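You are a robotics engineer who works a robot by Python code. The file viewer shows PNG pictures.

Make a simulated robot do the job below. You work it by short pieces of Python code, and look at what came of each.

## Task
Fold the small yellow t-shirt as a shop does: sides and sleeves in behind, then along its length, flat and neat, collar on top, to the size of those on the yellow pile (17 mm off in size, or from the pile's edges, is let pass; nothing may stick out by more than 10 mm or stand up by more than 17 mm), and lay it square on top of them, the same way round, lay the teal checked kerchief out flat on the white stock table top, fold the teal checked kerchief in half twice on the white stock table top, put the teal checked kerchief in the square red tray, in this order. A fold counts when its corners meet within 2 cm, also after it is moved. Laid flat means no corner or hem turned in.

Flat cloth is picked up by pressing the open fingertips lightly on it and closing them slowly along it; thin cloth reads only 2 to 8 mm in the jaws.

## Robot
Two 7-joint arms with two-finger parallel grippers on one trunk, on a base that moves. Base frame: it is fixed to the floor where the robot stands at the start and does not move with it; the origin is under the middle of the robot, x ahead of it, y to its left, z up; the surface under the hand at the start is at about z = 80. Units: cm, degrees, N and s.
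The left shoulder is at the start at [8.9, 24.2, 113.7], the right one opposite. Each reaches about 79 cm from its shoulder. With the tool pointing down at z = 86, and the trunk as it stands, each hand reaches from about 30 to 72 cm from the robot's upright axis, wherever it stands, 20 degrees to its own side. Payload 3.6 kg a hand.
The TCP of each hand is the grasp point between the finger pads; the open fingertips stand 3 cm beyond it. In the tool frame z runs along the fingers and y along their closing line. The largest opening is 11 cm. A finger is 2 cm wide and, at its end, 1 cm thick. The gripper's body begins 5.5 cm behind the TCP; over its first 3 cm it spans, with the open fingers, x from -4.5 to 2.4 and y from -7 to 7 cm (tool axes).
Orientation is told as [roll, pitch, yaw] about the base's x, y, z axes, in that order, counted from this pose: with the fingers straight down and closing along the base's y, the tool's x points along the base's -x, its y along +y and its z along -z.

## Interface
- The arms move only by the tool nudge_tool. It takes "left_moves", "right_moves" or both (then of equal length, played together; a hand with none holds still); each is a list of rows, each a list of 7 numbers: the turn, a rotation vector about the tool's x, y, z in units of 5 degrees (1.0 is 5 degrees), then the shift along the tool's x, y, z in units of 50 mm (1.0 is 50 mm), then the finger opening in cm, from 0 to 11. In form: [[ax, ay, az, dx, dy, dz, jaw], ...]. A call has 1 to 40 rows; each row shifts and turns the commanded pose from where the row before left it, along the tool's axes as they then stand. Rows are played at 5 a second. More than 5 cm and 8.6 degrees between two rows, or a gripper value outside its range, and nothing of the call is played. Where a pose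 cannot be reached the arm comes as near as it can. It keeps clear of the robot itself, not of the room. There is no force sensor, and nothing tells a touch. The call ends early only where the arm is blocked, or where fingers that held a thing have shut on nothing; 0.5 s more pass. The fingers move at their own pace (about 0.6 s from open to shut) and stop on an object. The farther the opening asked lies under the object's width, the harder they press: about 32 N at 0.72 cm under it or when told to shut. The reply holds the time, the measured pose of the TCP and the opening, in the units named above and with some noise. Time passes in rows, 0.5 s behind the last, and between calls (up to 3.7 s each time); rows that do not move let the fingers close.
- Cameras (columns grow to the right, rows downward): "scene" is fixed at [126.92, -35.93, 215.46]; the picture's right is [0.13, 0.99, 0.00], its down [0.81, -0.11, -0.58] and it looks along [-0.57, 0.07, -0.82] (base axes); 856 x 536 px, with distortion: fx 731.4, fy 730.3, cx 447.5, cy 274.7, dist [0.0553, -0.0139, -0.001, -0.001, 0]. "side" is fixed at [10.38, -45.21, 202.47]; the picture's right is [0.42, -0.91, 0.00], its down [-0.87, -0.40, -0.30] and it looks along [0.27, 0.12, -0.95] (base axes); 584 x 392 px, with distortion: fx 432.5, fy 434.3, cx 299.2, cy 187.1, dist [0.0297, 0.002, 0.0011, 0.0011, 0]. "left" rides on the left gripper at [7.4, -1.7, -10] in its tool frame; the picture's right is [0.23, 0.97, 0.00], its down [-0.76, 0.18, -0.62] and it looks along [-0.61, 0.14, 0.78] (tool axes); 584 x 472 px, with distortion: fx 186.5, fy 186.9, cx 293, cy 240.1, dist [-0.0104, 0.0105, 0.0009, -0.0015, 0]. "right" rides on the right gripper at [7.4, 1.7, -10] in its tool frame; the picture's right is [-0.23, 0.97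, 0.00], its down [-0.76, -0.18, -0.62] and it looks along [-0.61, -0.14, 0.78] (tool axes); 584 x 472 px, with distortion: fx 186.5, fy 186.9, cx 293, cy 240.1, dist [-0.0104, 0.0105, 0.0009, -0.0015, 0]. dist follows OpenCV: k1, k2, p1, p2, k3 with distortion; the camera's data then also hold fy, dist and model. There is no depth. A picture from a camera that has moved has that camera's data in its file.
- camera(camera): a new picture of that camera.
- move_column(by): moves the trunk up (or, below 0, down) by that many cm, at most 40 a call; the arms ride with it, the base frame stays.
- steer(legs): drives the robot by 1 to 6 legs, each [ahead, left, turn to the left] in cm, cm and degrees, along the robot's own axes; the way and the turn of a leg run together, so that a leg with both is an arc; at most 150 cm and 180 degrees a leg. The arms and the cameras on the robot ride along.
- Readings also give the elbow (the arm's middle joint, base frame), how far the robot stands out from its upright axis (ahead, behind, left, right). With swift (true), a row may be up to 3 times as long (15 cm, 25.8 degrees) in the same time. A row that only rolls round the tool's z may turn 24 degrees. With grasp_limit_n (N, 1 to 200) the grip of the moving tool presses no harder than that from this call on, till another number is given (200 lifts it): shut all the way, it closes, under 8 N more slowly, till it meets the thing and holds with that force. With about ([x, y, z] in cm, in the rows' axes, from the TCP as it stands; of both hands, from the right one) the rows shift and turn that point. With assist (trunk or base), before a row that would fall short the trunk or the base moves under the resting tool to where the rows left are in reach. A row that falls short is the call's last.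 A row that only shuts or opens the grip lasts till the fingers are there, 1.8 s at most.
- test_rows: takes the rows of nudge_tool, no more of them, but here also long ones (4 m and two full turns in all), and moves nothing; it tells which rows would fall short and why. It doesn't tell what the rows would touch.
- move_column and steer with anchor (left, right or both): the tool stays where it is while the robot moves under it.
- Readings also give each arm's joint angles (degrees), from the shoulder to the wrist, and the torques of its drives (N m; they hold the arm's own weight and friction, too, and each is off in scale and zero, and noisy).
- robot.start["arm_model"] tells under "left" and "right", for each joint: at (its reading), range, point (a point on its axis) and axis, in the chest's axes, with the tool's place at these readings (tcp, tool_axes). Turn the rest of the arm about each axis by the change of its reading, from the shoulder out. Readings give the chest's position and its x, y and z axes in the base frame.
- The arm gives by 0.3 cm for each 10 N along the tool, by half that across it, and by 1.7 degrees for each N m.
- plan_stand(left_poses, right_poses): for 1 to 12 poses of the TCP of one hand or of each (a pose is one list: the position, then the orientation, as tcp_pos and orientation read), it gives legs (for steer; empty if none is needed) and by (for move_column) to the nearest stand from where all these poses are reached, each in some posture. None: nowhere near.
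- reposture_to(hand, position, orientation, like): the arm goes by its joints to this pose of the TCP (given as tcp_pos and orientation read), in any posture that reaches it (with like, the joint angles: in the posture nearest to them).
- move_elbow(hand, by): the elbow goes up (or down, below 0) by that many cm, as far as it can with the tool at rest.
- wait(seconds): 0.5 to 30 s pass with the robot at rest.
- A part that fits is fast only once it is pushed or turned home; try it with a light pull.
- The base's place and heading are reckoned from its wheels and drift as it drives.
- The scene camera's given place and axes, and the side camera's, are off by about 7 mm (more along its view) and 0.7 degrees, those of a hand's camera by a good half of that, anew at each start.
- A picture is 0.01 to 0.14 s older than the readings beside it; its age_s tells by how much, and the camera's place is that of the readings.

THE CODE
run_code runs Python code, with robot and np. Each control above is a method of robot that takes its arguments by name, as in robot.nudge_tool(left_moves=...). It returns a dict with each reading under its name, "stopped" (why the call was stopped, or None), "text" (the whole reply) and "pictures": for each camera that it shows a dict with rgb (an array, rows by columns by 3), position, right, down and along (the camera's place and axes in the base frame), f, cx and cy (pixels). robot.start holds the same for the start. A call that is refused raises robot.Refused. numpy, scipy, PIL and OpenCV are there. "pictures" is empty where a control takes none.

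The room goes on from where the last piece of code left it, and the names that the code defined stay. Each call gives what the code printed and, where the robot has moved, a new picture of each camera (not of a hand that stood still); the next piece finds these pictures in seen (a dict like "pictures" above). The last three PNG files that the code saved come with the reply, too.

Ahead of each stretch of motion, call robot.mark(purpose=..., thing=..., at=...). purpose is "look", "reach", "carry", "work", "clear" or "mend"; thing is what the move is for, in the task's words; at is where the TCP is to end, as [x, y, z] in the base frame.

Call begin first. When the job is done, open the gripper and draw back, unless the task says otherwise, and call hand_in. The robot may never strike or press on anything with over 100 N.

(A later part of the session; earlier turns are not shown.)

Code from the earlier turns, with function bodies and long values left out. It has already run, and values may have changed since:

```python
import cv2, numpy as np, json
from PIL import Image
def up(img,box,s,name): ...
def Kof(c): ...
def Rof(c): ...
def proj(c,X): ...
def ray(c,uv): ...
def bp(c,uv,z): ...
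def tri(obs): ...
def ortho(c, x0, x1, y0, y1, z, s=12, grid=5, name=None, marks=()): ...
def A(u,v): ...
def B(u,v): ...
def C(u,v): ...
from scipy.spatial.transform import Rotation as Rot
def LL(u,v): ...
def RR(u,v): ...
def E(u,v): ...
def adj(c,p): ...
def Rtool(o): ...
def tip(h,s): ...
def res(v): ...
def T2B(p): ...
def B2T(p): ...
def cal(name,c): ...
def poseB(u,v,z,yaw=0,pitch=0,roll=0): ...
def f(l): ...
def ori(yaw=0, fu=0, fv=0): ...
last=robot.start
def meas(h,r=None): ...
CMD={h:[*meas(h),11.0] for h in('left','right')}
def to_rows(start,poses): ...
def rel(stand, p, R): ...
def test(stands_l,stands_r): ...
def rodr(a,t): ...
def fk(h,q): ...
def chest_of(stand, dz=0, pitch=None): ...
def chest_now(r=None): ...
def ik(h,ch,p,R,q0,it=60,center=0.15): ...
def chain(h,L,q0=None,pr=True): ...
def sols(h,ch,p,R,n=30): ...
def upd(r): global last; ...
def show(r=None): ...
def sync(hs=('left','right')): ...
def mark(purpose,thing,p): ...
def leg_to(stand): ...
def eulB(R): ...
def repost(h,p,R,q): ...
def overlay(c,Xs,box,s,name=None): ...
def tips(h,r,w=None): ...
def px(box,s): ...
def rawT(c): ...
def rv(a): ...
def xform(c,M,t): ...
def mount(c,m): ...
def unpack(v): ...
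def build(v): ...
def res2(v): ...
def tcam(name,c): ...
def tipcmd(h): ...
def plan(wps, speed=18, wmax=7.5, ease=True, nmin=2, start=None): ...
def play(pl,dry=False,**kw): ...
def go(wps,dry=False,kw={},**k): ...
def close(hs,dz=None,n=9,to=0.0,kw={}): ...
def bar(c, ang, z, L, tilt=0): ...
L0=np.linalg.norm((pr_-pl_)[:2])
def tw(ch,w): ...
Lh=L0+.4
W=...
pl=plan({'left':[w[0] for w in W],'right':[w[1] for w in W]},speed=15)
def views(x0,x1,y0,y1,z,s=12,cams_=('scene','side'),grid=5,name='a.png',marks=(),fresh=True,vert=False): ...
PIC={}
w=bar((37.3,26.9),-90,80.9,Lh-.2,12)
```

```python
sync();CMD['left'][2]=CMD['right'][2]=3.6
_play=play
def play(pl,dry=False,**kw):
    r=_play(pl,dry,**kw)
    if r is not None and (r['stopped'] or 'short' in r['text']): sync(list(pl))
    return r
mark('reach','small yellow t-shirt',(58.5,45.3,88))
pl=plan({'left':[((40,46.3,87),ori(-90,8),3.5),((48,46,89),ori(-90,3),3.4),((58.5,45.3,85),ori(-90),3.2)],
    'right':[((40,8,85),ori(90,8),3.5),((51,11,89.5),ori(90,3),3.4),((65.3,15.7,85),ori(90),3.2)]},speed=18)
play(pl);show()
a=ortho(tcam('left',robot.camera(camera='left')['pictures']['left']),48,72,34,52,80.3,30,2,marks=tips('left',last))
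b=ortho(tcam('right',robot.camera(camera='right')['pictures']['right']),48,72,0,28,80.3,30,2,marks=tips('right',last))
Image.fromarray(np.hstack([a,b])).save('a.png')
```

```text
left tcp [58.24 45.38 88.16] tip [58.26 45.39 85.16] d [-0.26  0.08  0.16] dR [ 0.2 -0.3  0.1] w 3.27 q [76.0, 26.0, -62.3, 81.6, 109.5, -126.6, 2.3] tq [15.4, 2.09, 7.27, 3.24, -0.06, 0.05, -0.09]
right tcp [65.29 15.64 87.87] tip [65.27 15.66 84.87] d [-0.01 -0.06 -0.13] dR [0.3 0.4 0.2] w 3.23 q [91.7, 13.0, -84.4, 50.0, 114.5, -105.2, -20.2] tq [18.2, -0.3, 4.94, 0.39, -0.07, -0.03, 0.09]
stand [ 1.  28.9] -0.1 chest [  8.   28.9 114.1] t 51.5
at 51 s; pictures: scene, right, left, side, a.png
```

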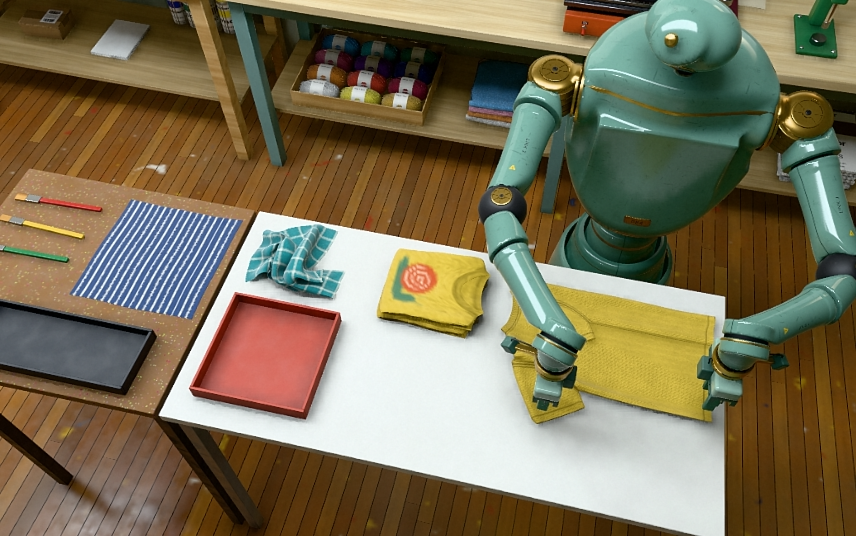

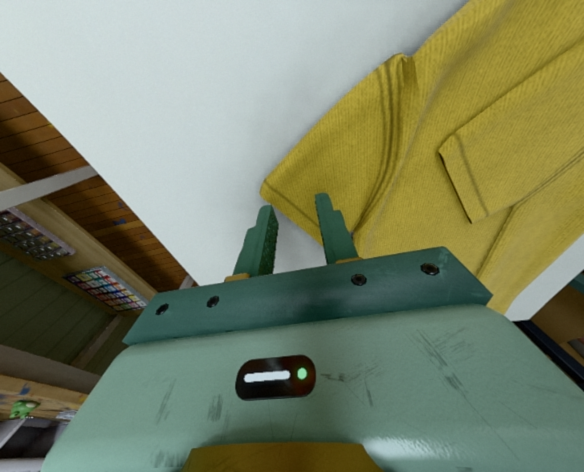

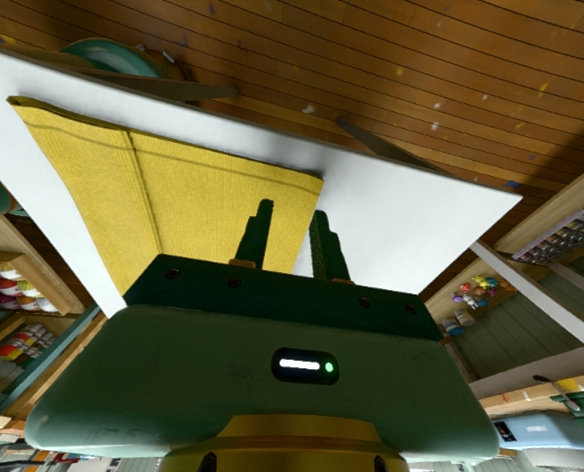

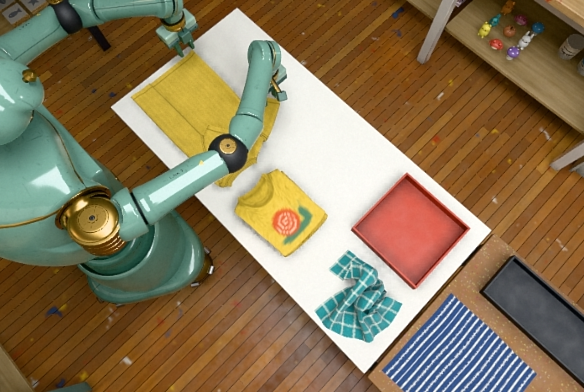

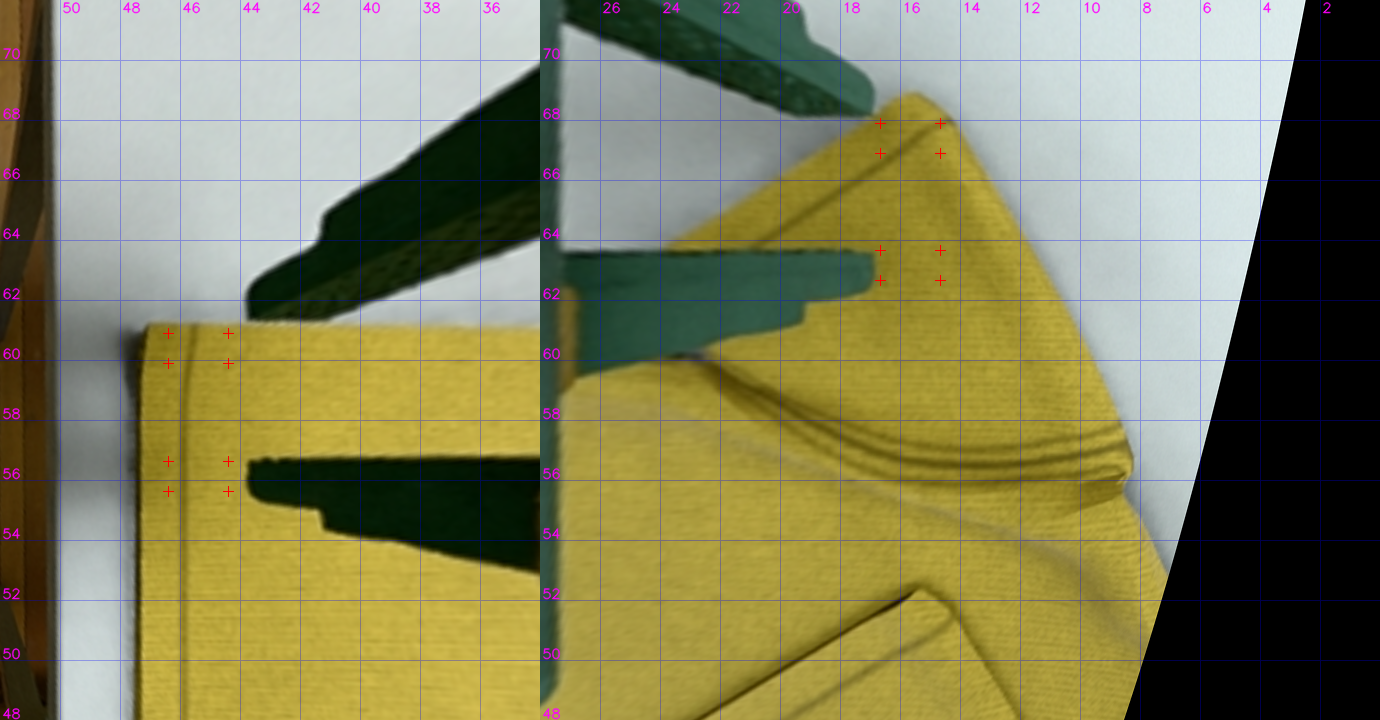

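```python
def avg_sync(hs=('left','right'),n=3):
    rs=[robot.camera(camera='side') for i in range(n)]
    for h in hs:
        ms=[meas(h,r) for r in rs]
        CMD[h][0]=np.mean([m[0] for m in ms],0);CMD[h][1]=Rot.from_matrix([m[1] for m in ms]).mean().as_matrix()
avg_sync()
def pinch(shift,n=8,to=0.0):
    # shift: {hand: total shift of the hand while the jaws close}
    pl={}
    for h,d in shift.items():
        p,R,j=CMD[h];d=np.array(d,float)
        pl[h]=[(p+d*(i+1)/n,R,float(j+(0.45-j)*(i+1)/n)) for i in range(n)]+[(p+d,R,to)]
    return play(pl)
mark('reach','small yellow t-shirt',(58.9,45.7,83))
go({'left':[((58.9,45.7,81.2),ori(-90),3.2),((58.9,45.7,79.95),)],'right':[((65.8,16.0,81.3),ori(90),3.2),((65.8,16.0,80.02),)]},speed=7);show()
pinch({'left':(-1.35,0,0),'right':(-1.35,0,0)});show()
def handcrop(name='a.png',box=(200,130,400,280),s=3.6):
    ims=[]
    for h in('left','right'):
        PIC[h]=robot.camera(camera=h)['pictures'][h]
        ims.append(np.array(Image.fromarray(PIC[h]['rgb']).crop(box).resize((int((box[2]-box[0])*s),int((box[3]-box[1])*s)),Image.BICUBIC)))
    Image.fromarray(np.hstack(ims)).save(name)
handcrop()
```

```text
Traceback (most recent call last):
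  File "code27", line 7, in <module>
    avg_sync()
    ~~~~~~~~^^
  File "code27", line 5, in avg_sync
    ms=[meas(h,r) for r in rs]
        ~~~~^^^^^
  File "code7", line 11, in meas
    return B2T(r[h+'_tcp_pos']),RT.T@Rtool(r[h+'_orientation'])
               ~^^^^^^^^^^^^^^
KeyError: 'left_tcp_pos'
at 51 s; pictures: none, as the robot has not moved
```

```python
sync()
def pinch(shift,n=8,to=0.0):
    pl={}
    for h,d in shift.items():
        p,R,j=CMD[h];d=np.array(d,float)
        pl[h]=[(p+d*(i+1)/n,R,float(j+(0.45-j)*(i+1)/n)) for i in range(n)]+[(p+d,R,to)]
    return play(pl)
def handcrop(name='a.png',box=(200,130,400,280),s=3.6,hs=('left','right')):
    ims=[]
    for h in hs:
        PIC[h]=robot.camera(camera=h)['pictures'][h]
        ims.append(np.array(Image.fromarray(PIC[h]['rgb']).crop(box).resize((int((box[2]-box[0])*s),int((box[3]-box[1])*s)),Image.BICUBIC)))
    Image.fromarray(np.hstack(ims)).save(name)
mark('reach','small yellow t-shirt',(58.9,45.7,83))
go({'left':[((58.9,45.7,81.2),ori(-90),3.2),((58.9,45.7,79.95),)],'right':[((65.8,16.0,81.3),ori(90),3.2),((65.8,16.0,80.02),)]},speed=7);show()
handcrop('b.png')
```

```text
left tcp [58.94 45.68 83.12] tip [58.94 45.65 80.12] d [ 0.04 -0.02  0.17] dR [-0.5  0.1  0.1] w 3.17 q [70.6, 23.9, -60.7, 75.8, 100.2, -119.5, -6.6] tq [14.24, 1.03, 6.36, 2.32, 0.03, 0.07, -0.03]
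right tcp [65.82 15.98 83.28] tip [65.83 15.97 80.28] d [ 0.02 -0.02  0.26] dR [-0.1 -0.3 -0.4] w 3.23 q [87.3, 9.2, -84.3, 42.4, 108.4, -98.8, -25.9] tq [16.18, -0.92, 3.39, 0.09, -0.05, 0.09, 0.0]
stand [ 1.  28.9] -0.1 chest [  7.9  29.  114.1] t 53.2
at 53 s; pictures: scene, right, left, side, b.png
```

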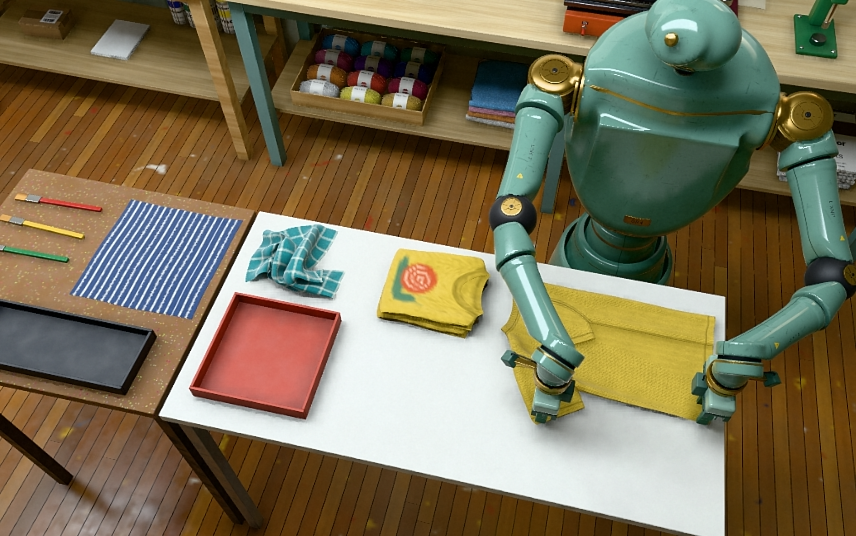

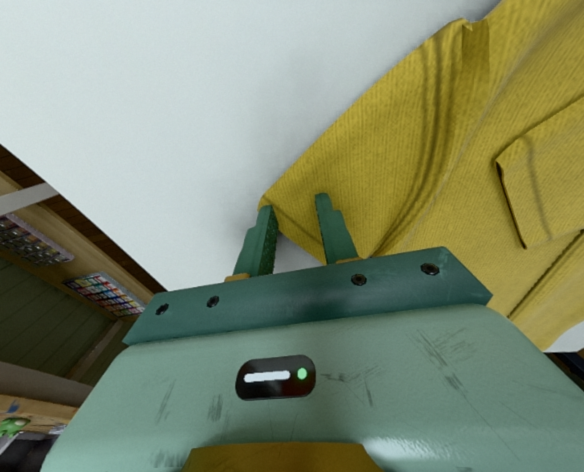

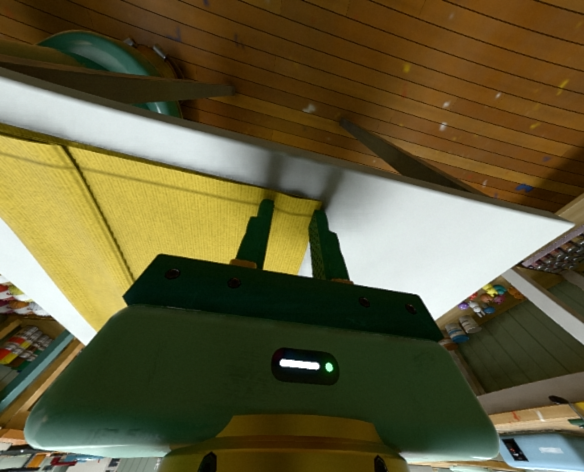

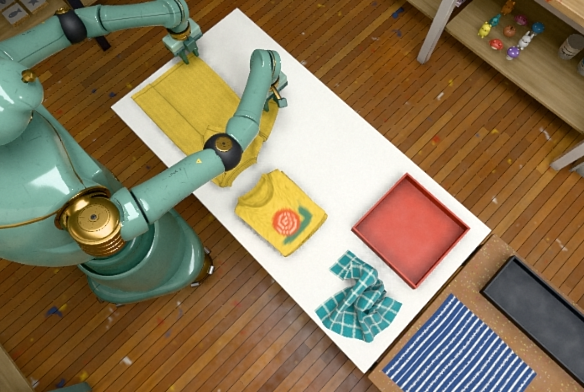

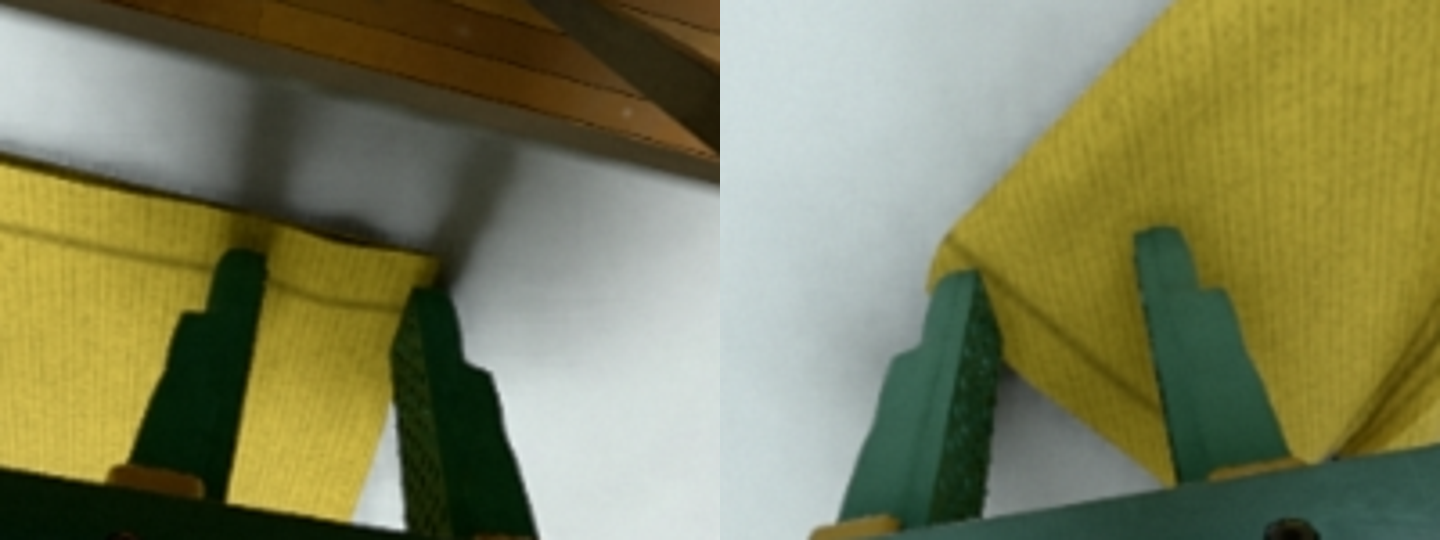

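```python
pinch({'left':(-1.35,0,0),'right':(-1.35,0,0)});show();handcrop('a.png')
views(28,76,-4,52,80.3,13,cams_=('scene','side'),name='b.png',grid=2)
```

```text
left tcp [57.63 45.63 83.14] tip [57.64 45.61 80.14] d [ 0.08 -0.07  0.19] dR [-0.3 -0.2  0.1] w 0.59 q [69.8, 25.8, -61.4, 80.4, 100.9, -120.0, -3.6] tq [13.21, 2.3, 6.2, 2.08, 0.18, -0.04, -0.09]
right tcp [64.52 16.01 83.27] tip [64.54 16.01 80.27] d [0.07 0.01 0.25] dR [-0.1 -0.4 -0.3] w 0.2 q [87.9, 12.9, -87.3, 50.7, 109.7, -97.8, -21.6] tq [15.4, -0.54, 3.77, 0.09, 0.08, -0.12, 0.04]
stand [ 1.  28.9] -0.1 chest [  8.   29.  114.2] t 60.2
at 60 s; pictures: scene, right, left, side, a.png, b.png
```

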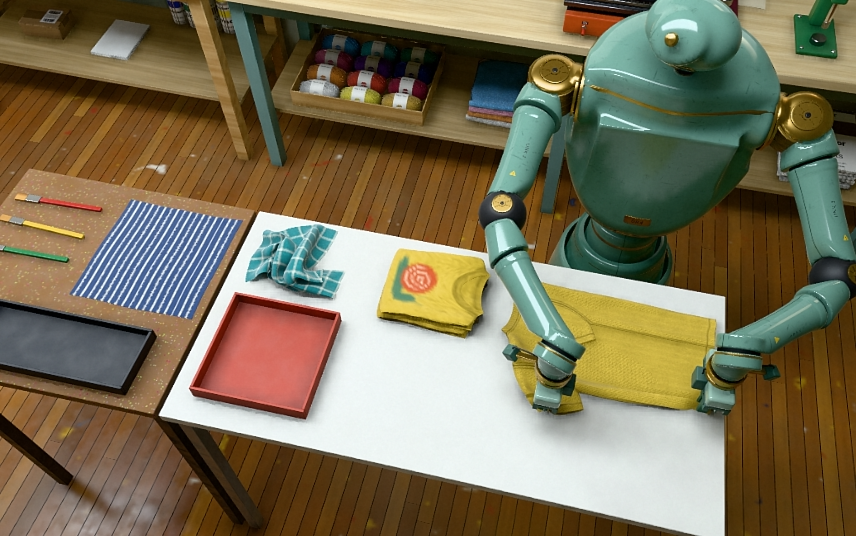

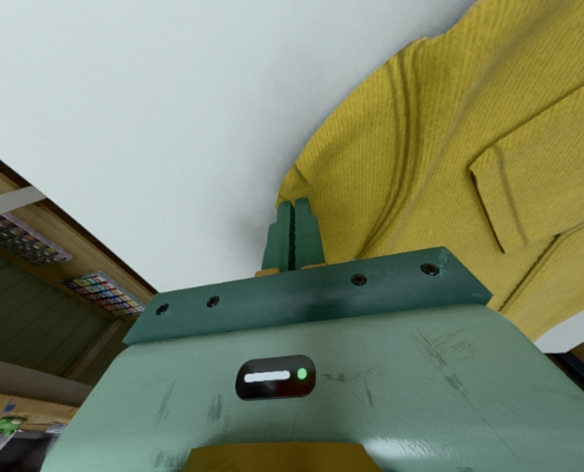

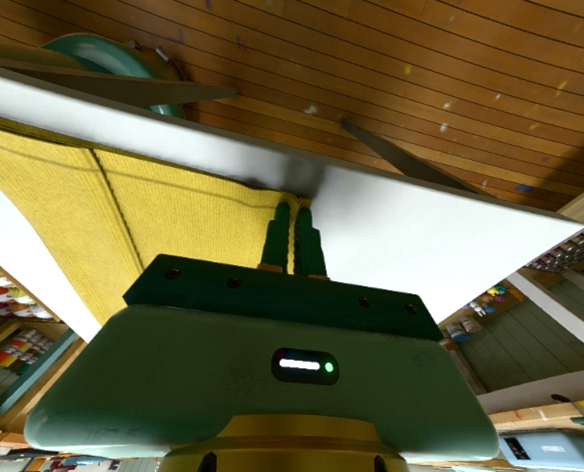

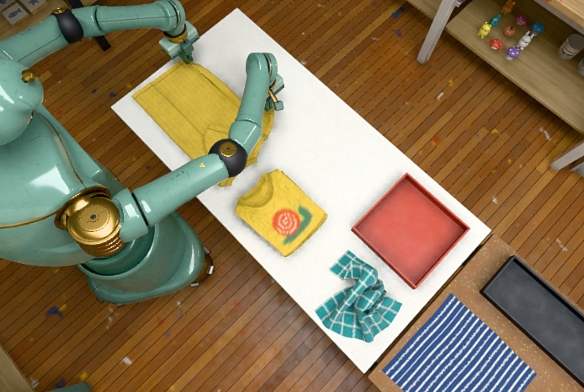

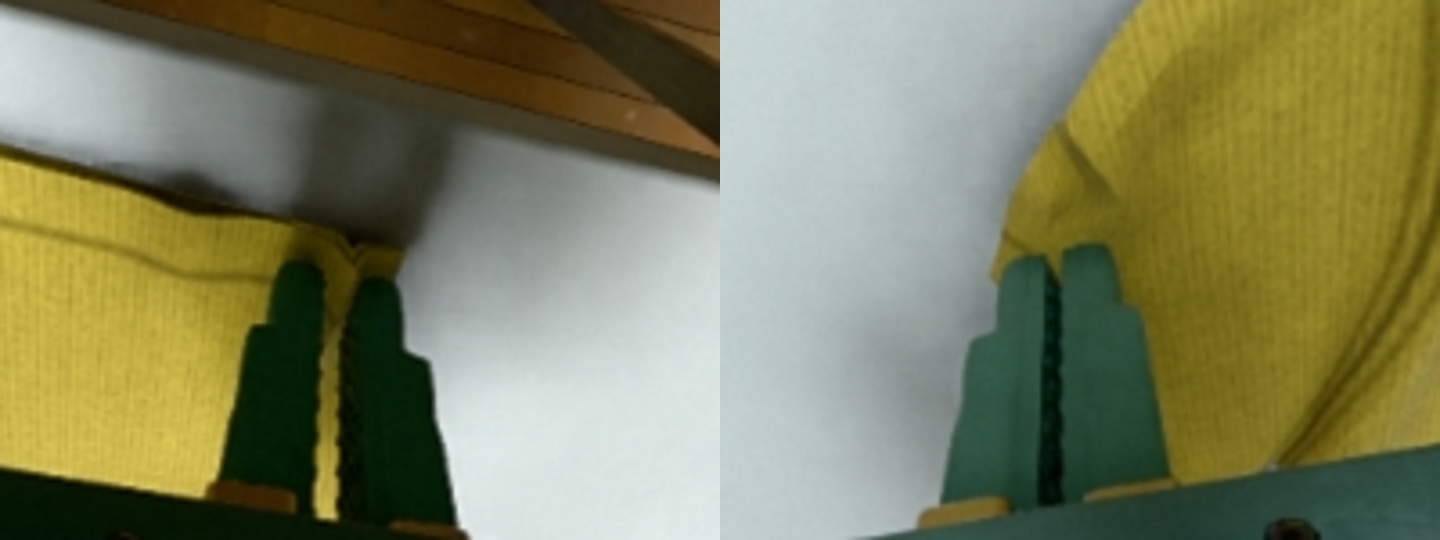

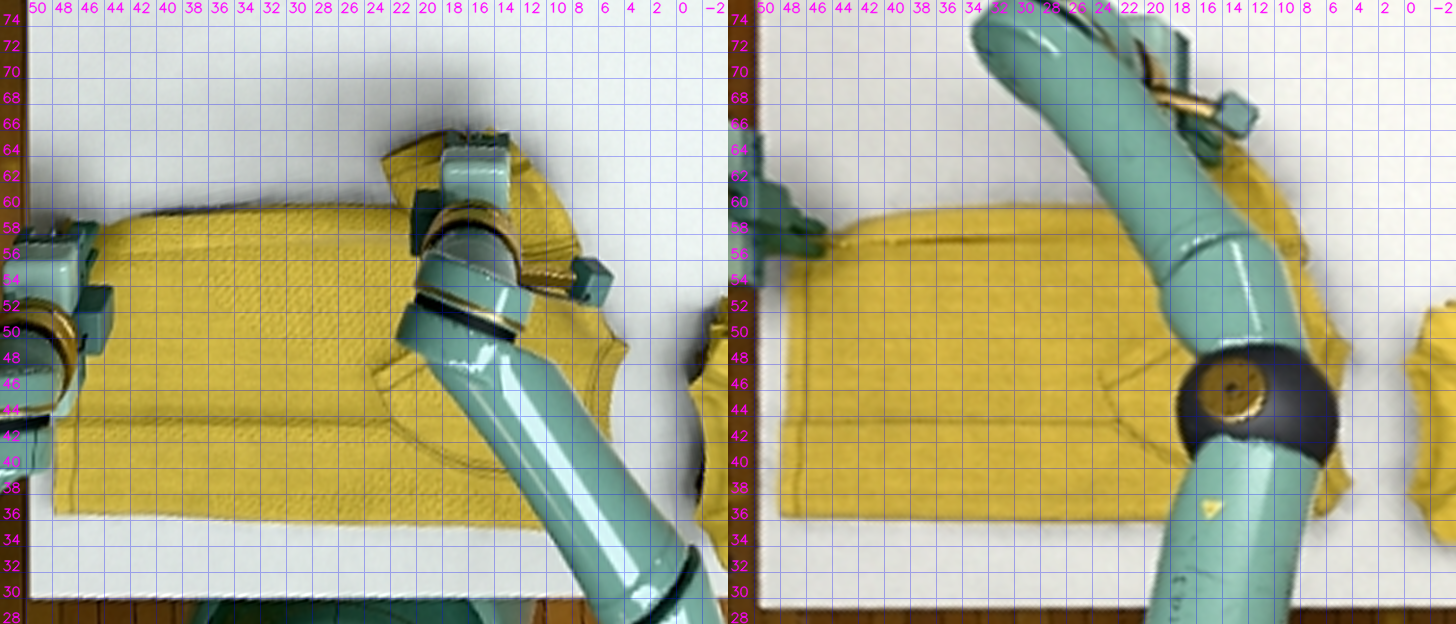

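```python
mark('work','small yellow t-shirt',(41,16,85))
Wl=[((57.3,45.8,82.3),ori(-90,3)),((56.0,45.9,84.2),ori(-90,10)),((53.8,45.9,84.8),ori(-90,18))]
Wr=[((63.8,15.9,85),ori(90,2)),((60,15.8,90),ori(90,6)),((53.5,15.8,91.8),ori(90,10))]
go({'left':Wl,'right':Wr},speed=10);show();handcrop('a.png',box=(100,40,500,290),s=1.8)
```

```text
left tcp [52.95 45.95 87.69] tip [53.87 45.94 84.83] d [0.08 0.05 0.04] dR [-0.3  0.2 -0. ] w 0.56 q [65.3, 37.2, -60.3, 111.4, 90.0, -118.6, 10.7] tq [12.58, 2.98, 7.73, 2.98, -0.31, -0.08, -0.14]
right tcp [53.02 15.85 94.73] tip [53.54 15.84 91.78] d [ 0.04  0.05 -0.02] dR [-0.1  0.  -0.2] w 0.2 q [100.7, 34.4, -90.1, 105.1, 113.1, -104.7, 14.3] tq [15.11, -0.85, 7.36, -0.74, -0.07, -0.21, 0.02]
stand [ 1.  28.9] -0.1 chest [  8.   29.  114.1] t 63.1
at 63 s; pictures: scene, right, left, side, a.png
```

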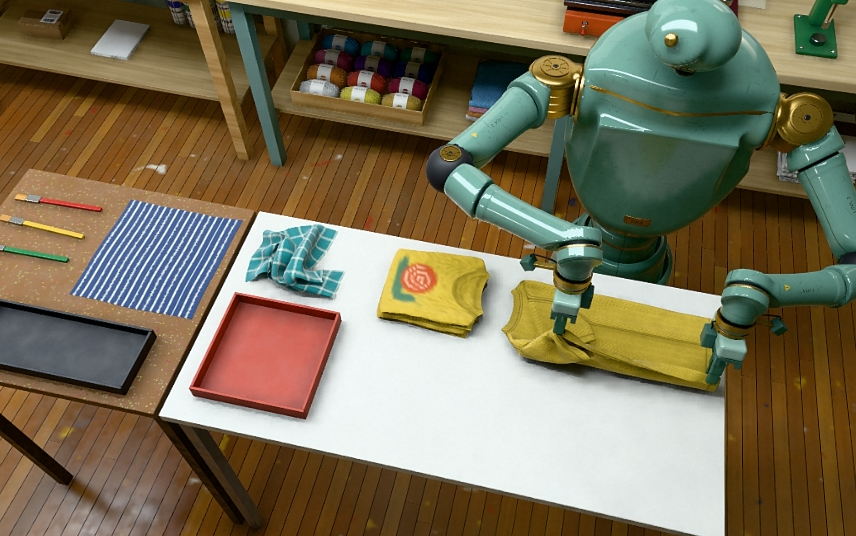

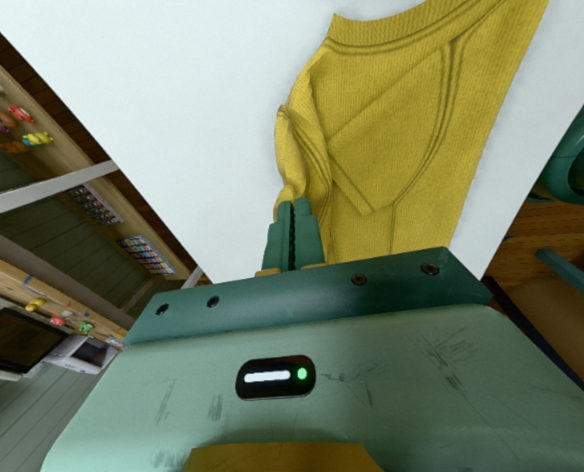

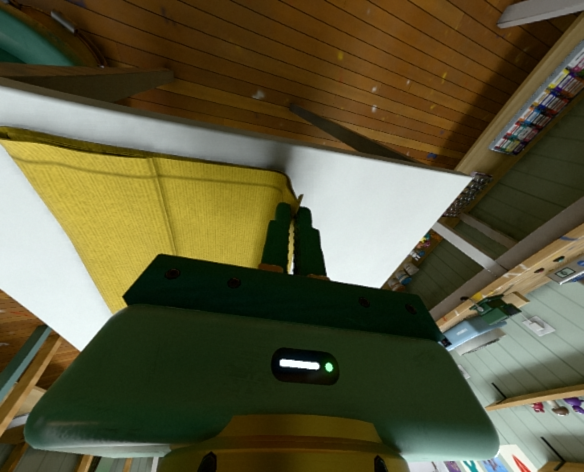

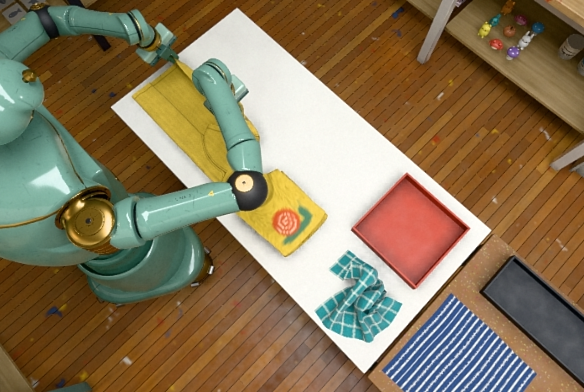

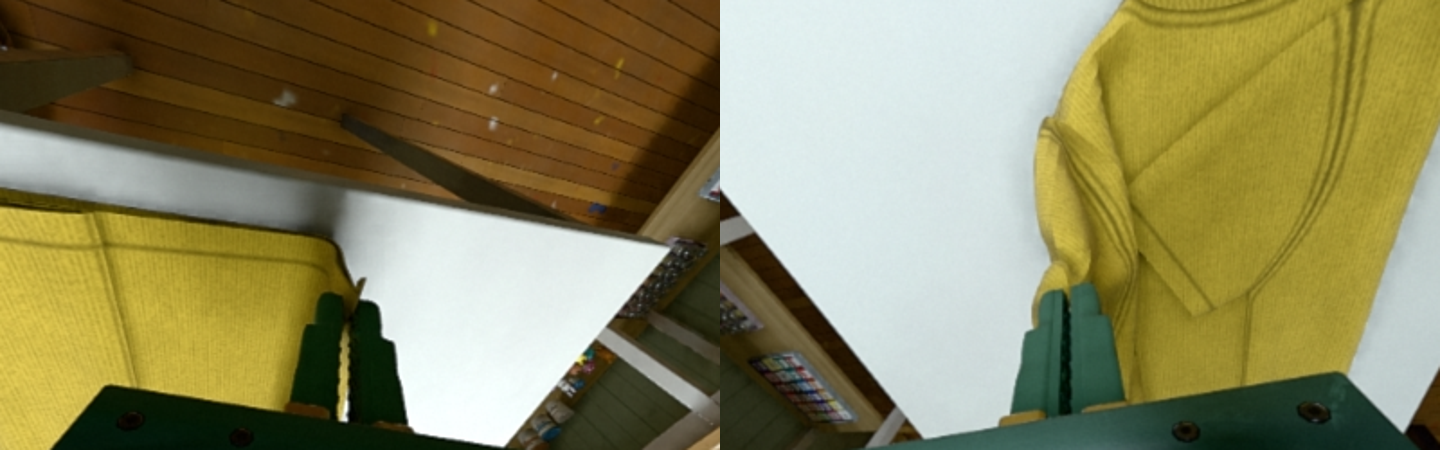

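```python
Wl=[((51.6,45.9,84.0),ori(-90,27)),((50.3,45.9,82.2),ori(-90,35))]
Wr=[((46,15.8,88.8),ori(90,13)),((41.6,15.8,83.0),ori(90,15))]
go({'left':Wl,'right':Wr},speed=10);show();handcrop('a.png',box=(100,40,500,290),s=1.8)
views(28,64,-4,52,80.8,13,cams_=('scene','side'),name='b.png',grid=2)
up(PIC['scene']['rgb'],(490,260,750,410),5.5,'c.png')
```

```text
left tcp [48.66 45.91 84.72] tip [50.36 45.91 82.25] d [0.08 0.01 0.06] dR [ 0.   0.3 -0. ] w 0.4 q [52.5, 42.9, -64.2, 127.6, 59.0, -109.6, 15.0] tq [10.71, 3.09, 6.77, 3.44, -0.42, -0.22, -0.17]
right tcp [40.77 15.92 85.87] tip [41.54 15.92 82.97] d [-0.06  0.12 -0.03] dR [-0.  -0.  -0.4] w 0.2 q [90.8, 39.2, -100.5, 132.2, 89.3, -102.0, 38.6] tq [12.02, 0.37, 6.25, 0.84, -0.12, -0.24, -0.01]
stand [ 1.  28.9] -0.1 chest [  8.   29.  114.1] t 66.0
at 66 s; pictures: scene, right, left, side, a.png, b.png, c.png
```

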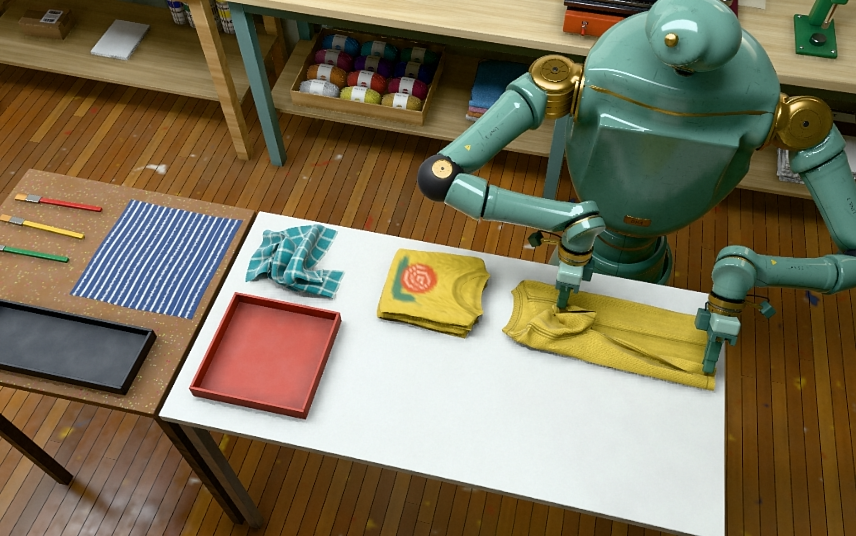

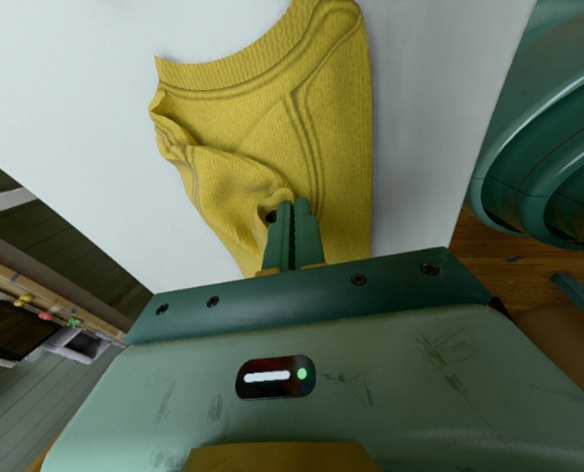

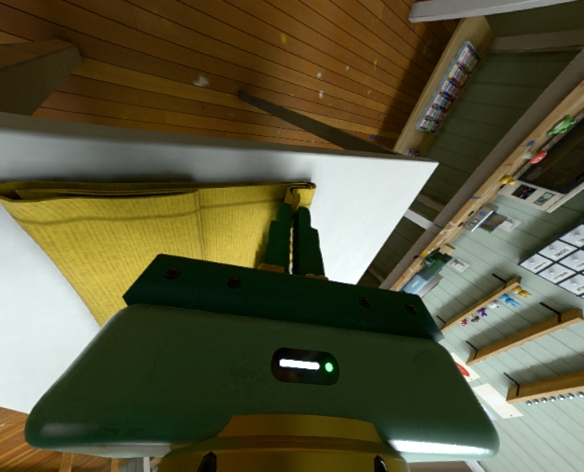

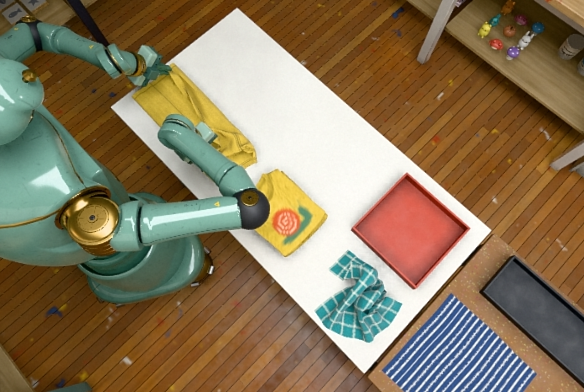

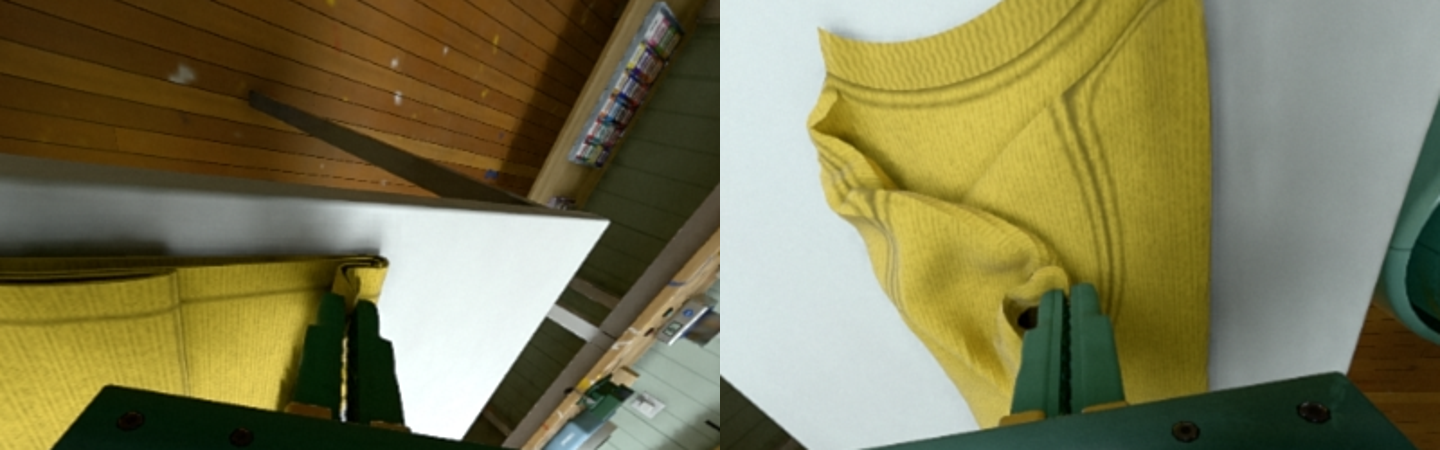

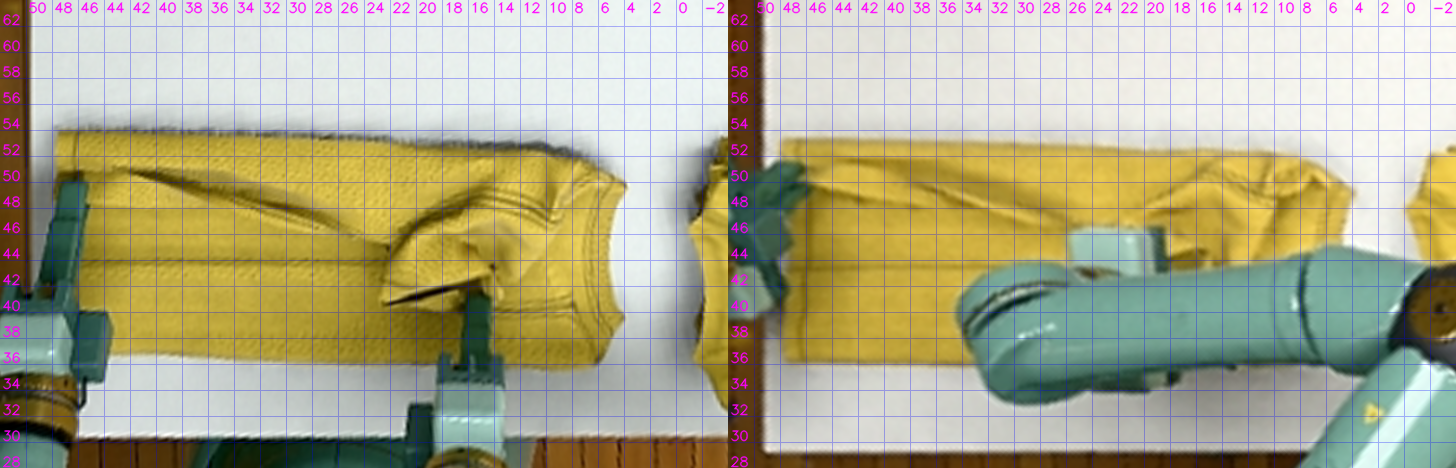

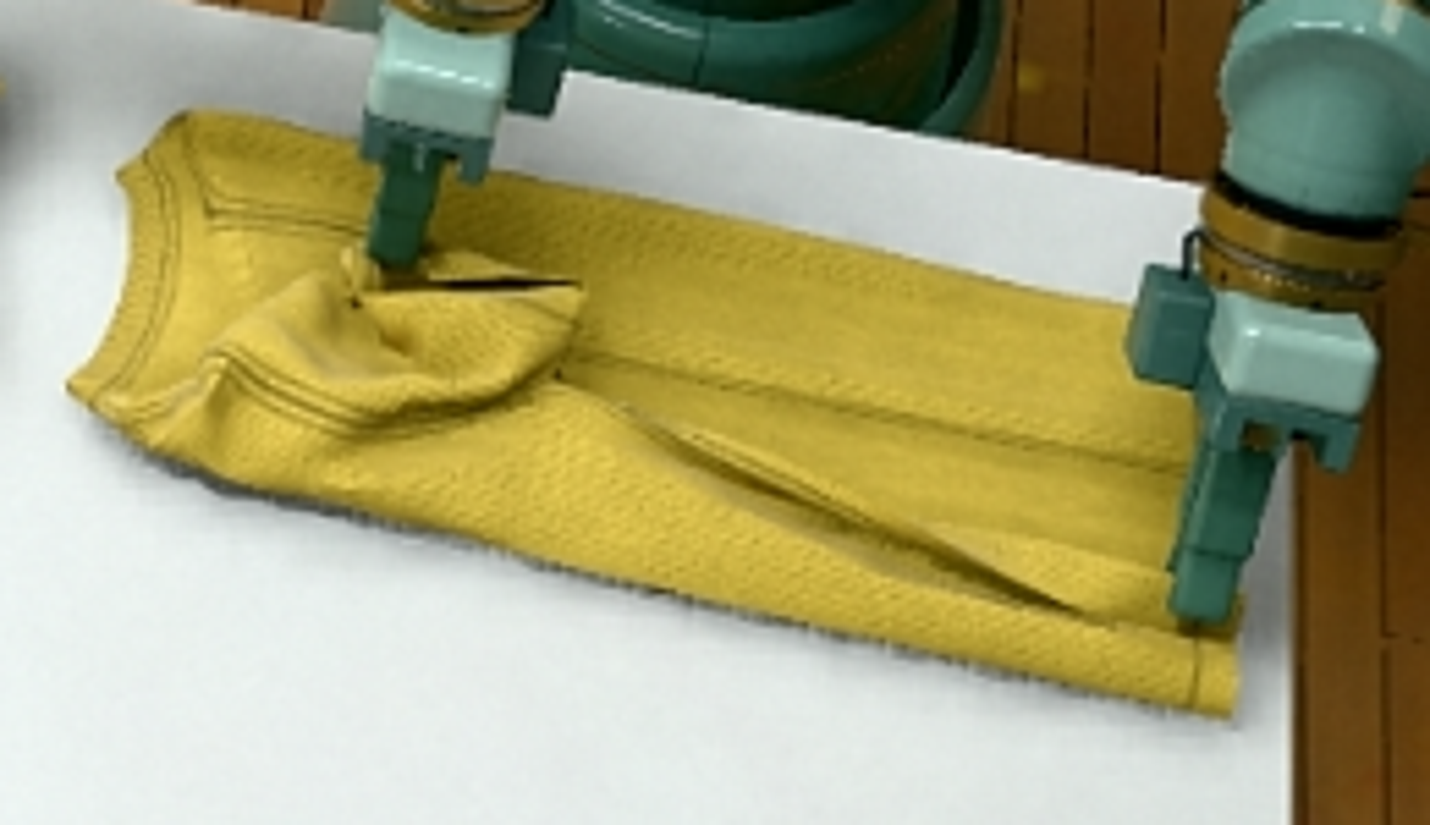

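```python
mark('clear','small yellow t-shirt',(41.3,15.8,85))
go({'left':[((50.4,45.9,81.7),)],'right':[((42.1,15.8,82.2),)]},speed=4)
go({'left':[((49.6,45.9,81.9),None,3.0)],'right':[((41.2,15.8,82.3),None,3.0)]},nmin=3,ease=False)
show();handcrop('a.png',box=(100,40,500,290),s=1.8)
views(28,64,-4,52,80.8,13,cams_=('scene','side'),name='b.png',grid=2)
up(PIC['scene']['rgb'],(490,260,750,410),5.5,'c.png')
```

```text
left tcp [47.95 45.89 84.44] tip [49.66 45.86 81.97] d [ 0.07 -0.01  0.08] dR [-0.5  0.3 -0. ] w 2.97 q [51.5, 43.6, -64.4, 128.8, 58.1, -109.3, 15.6] tq [9.15, 4.44, 6.52, 4.3, -0.53, -0.28, -0.1]
right tcp [40.44 15.91 85.18] tip [41.22 15.88 82.28] d [ 0.02  0.11 -0.02] dR [-0.5  0.  -0.3] w 3.0 q [90.0, 38.8, -101.3, 132.3, 88.1, -102.3, 39.5] tq [11.68, -0.67, 5.88, 1.05, -0.16, -0.2, 0.05]
stand [ 1.  28.9] -0.1 chest [  8.   29.  114.1] t 68.2
at 68 s; pictures: scene, right, left, side, a.png, b.png, c.png
```

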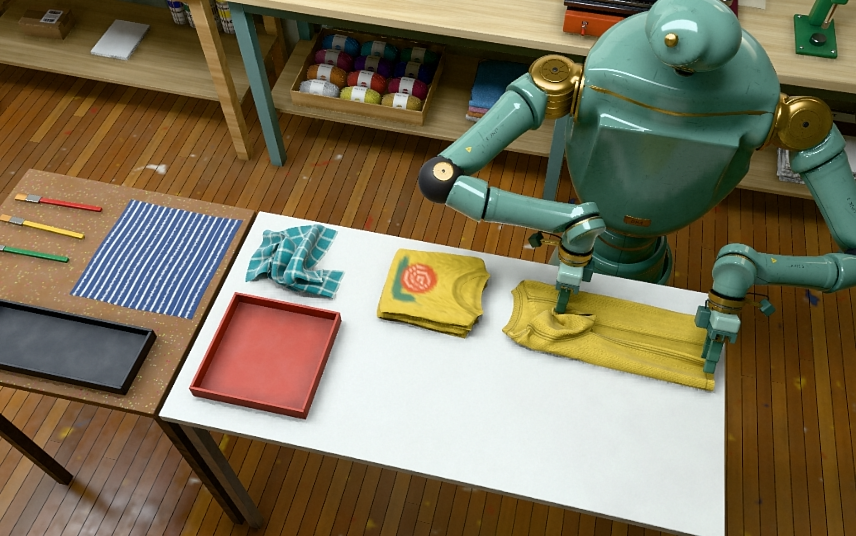

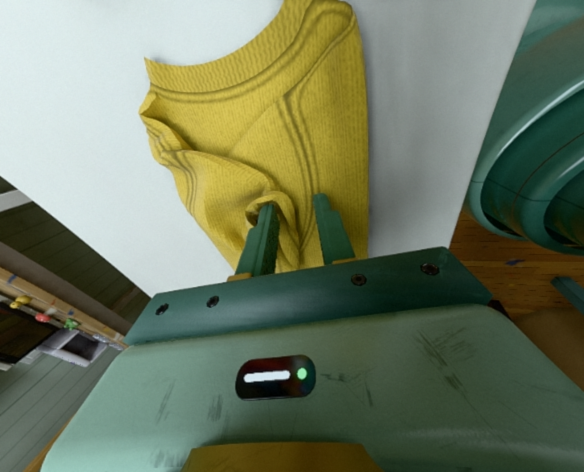

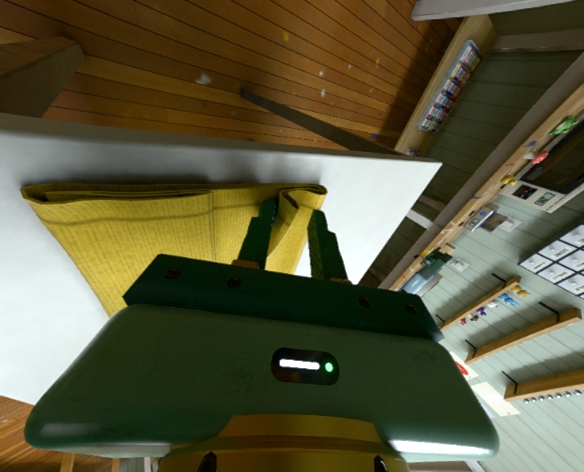

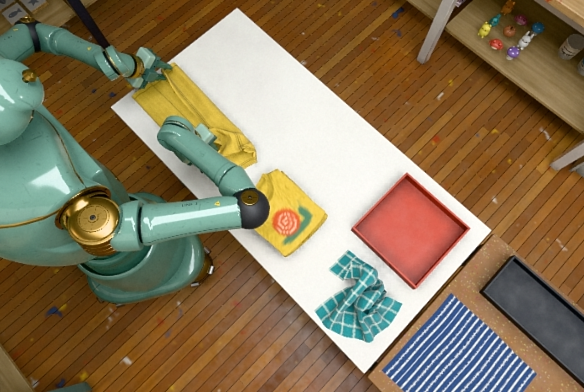

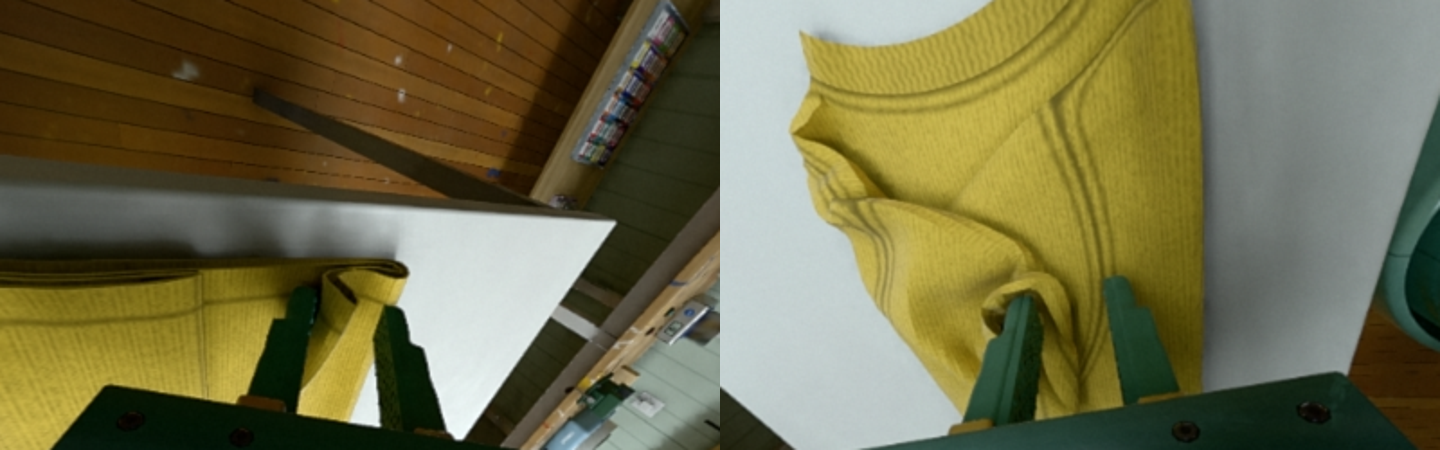

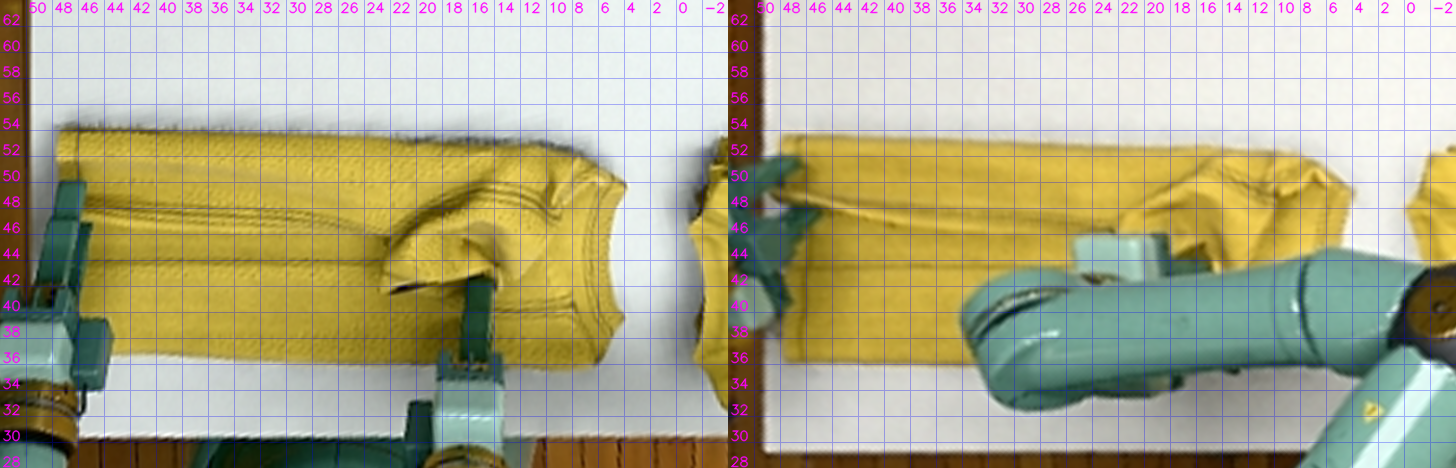

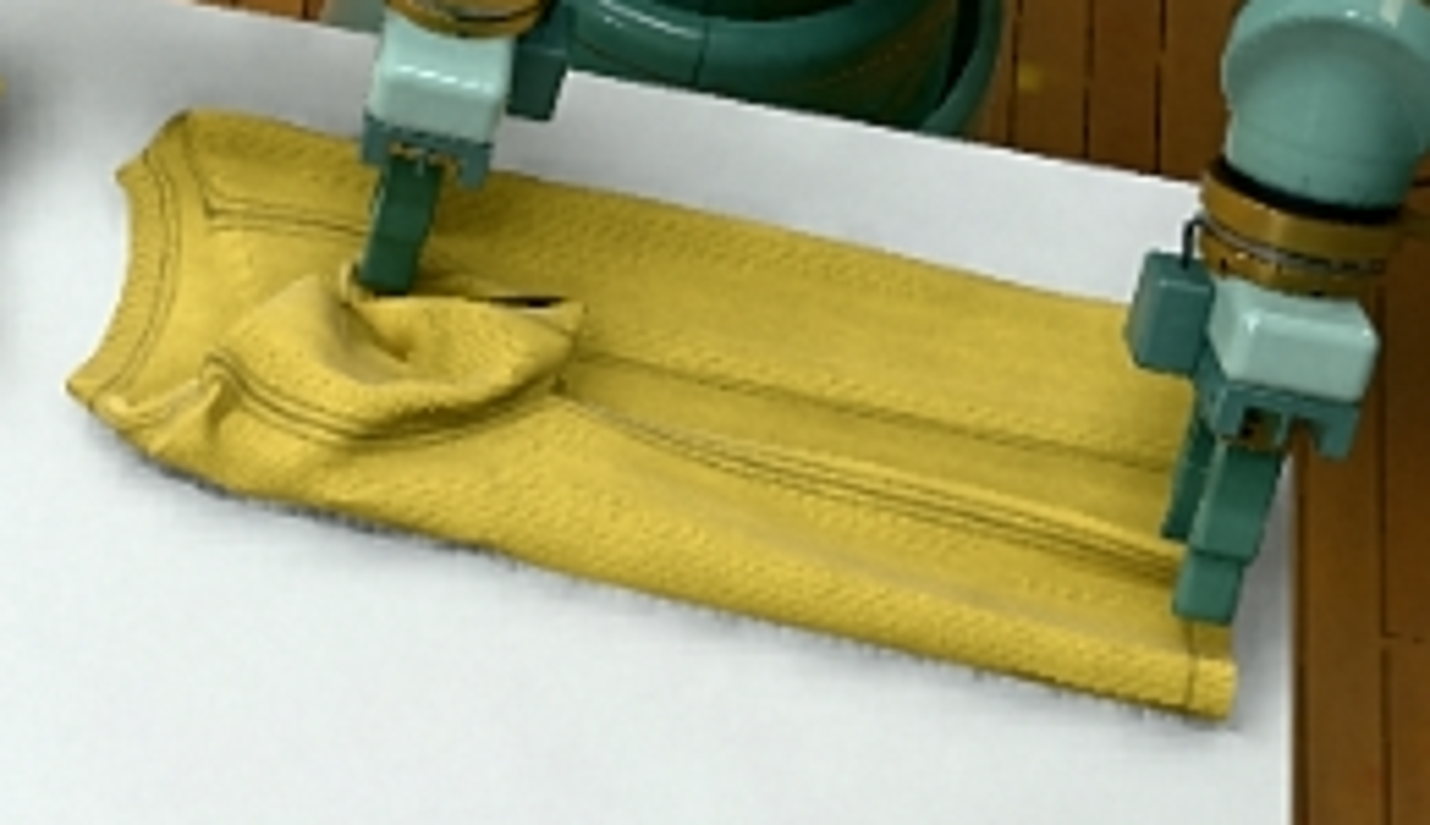

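```python
mark('clear','small yellow t-shirt',(41.5,45.9,91))
pl=plan({'left':[((47.6,45.9,81.7),ori(-90,18)),((44,45.9,81.5),ori(-90,5)),((42,45.9,83),ori(-90,0)),((41.5,45.9,88),ori(-90,0))],
 'right':[((39.6,15.8,82.1),ori(90,8)),((37.3,15.8,82.0),ori(90,2)),((36,15.8,83.4),ori(90,-2)),((36,14,88),ori(90,-4))]},speed=9)
play(pl);show();handcrop('a.png',box=(100,40,500,290),s=1.8)
views(28,64,-4,52,80.8,13,cams_=('scene','side'),name='b.png',grid=2)
up(PIC['scene']['rgb'],(490,260,750,410),5.5,'c.png')
```

```text
left tcp [41.57 45.93 91.11] tip [41.55 45.92 88.11] d [0.07 0.03 0.11] dR [-0.2  0.3 -0. ] w 2.97 q [76.1, 43.9, -68.8, 125.6, 123.8, -128.9, 33.2] tq [10.77, 2.02, 7.51, 1.27, -0.1, 0.01, -0.22]
right tcp [36.15 14.08 91.01] tip [35.95 14.07 88.02] d [-0.06  0.08  0.02] dR [-0.2 -0.2 -0.1] w 3.0 q [100.4, 43.4, -97.6, 133.5, 119.7, -102.1, 31.9] tq [11.24, -0.85, 5.73, -0.19, 0.08, -0.07, 0.08]
stand [ 1.  28.9] -0.1 chest [  8.1  29.  114.1] t 71.1
at 71 s; pictures: scene, right, left, side, a.png, b.png, c.png
```

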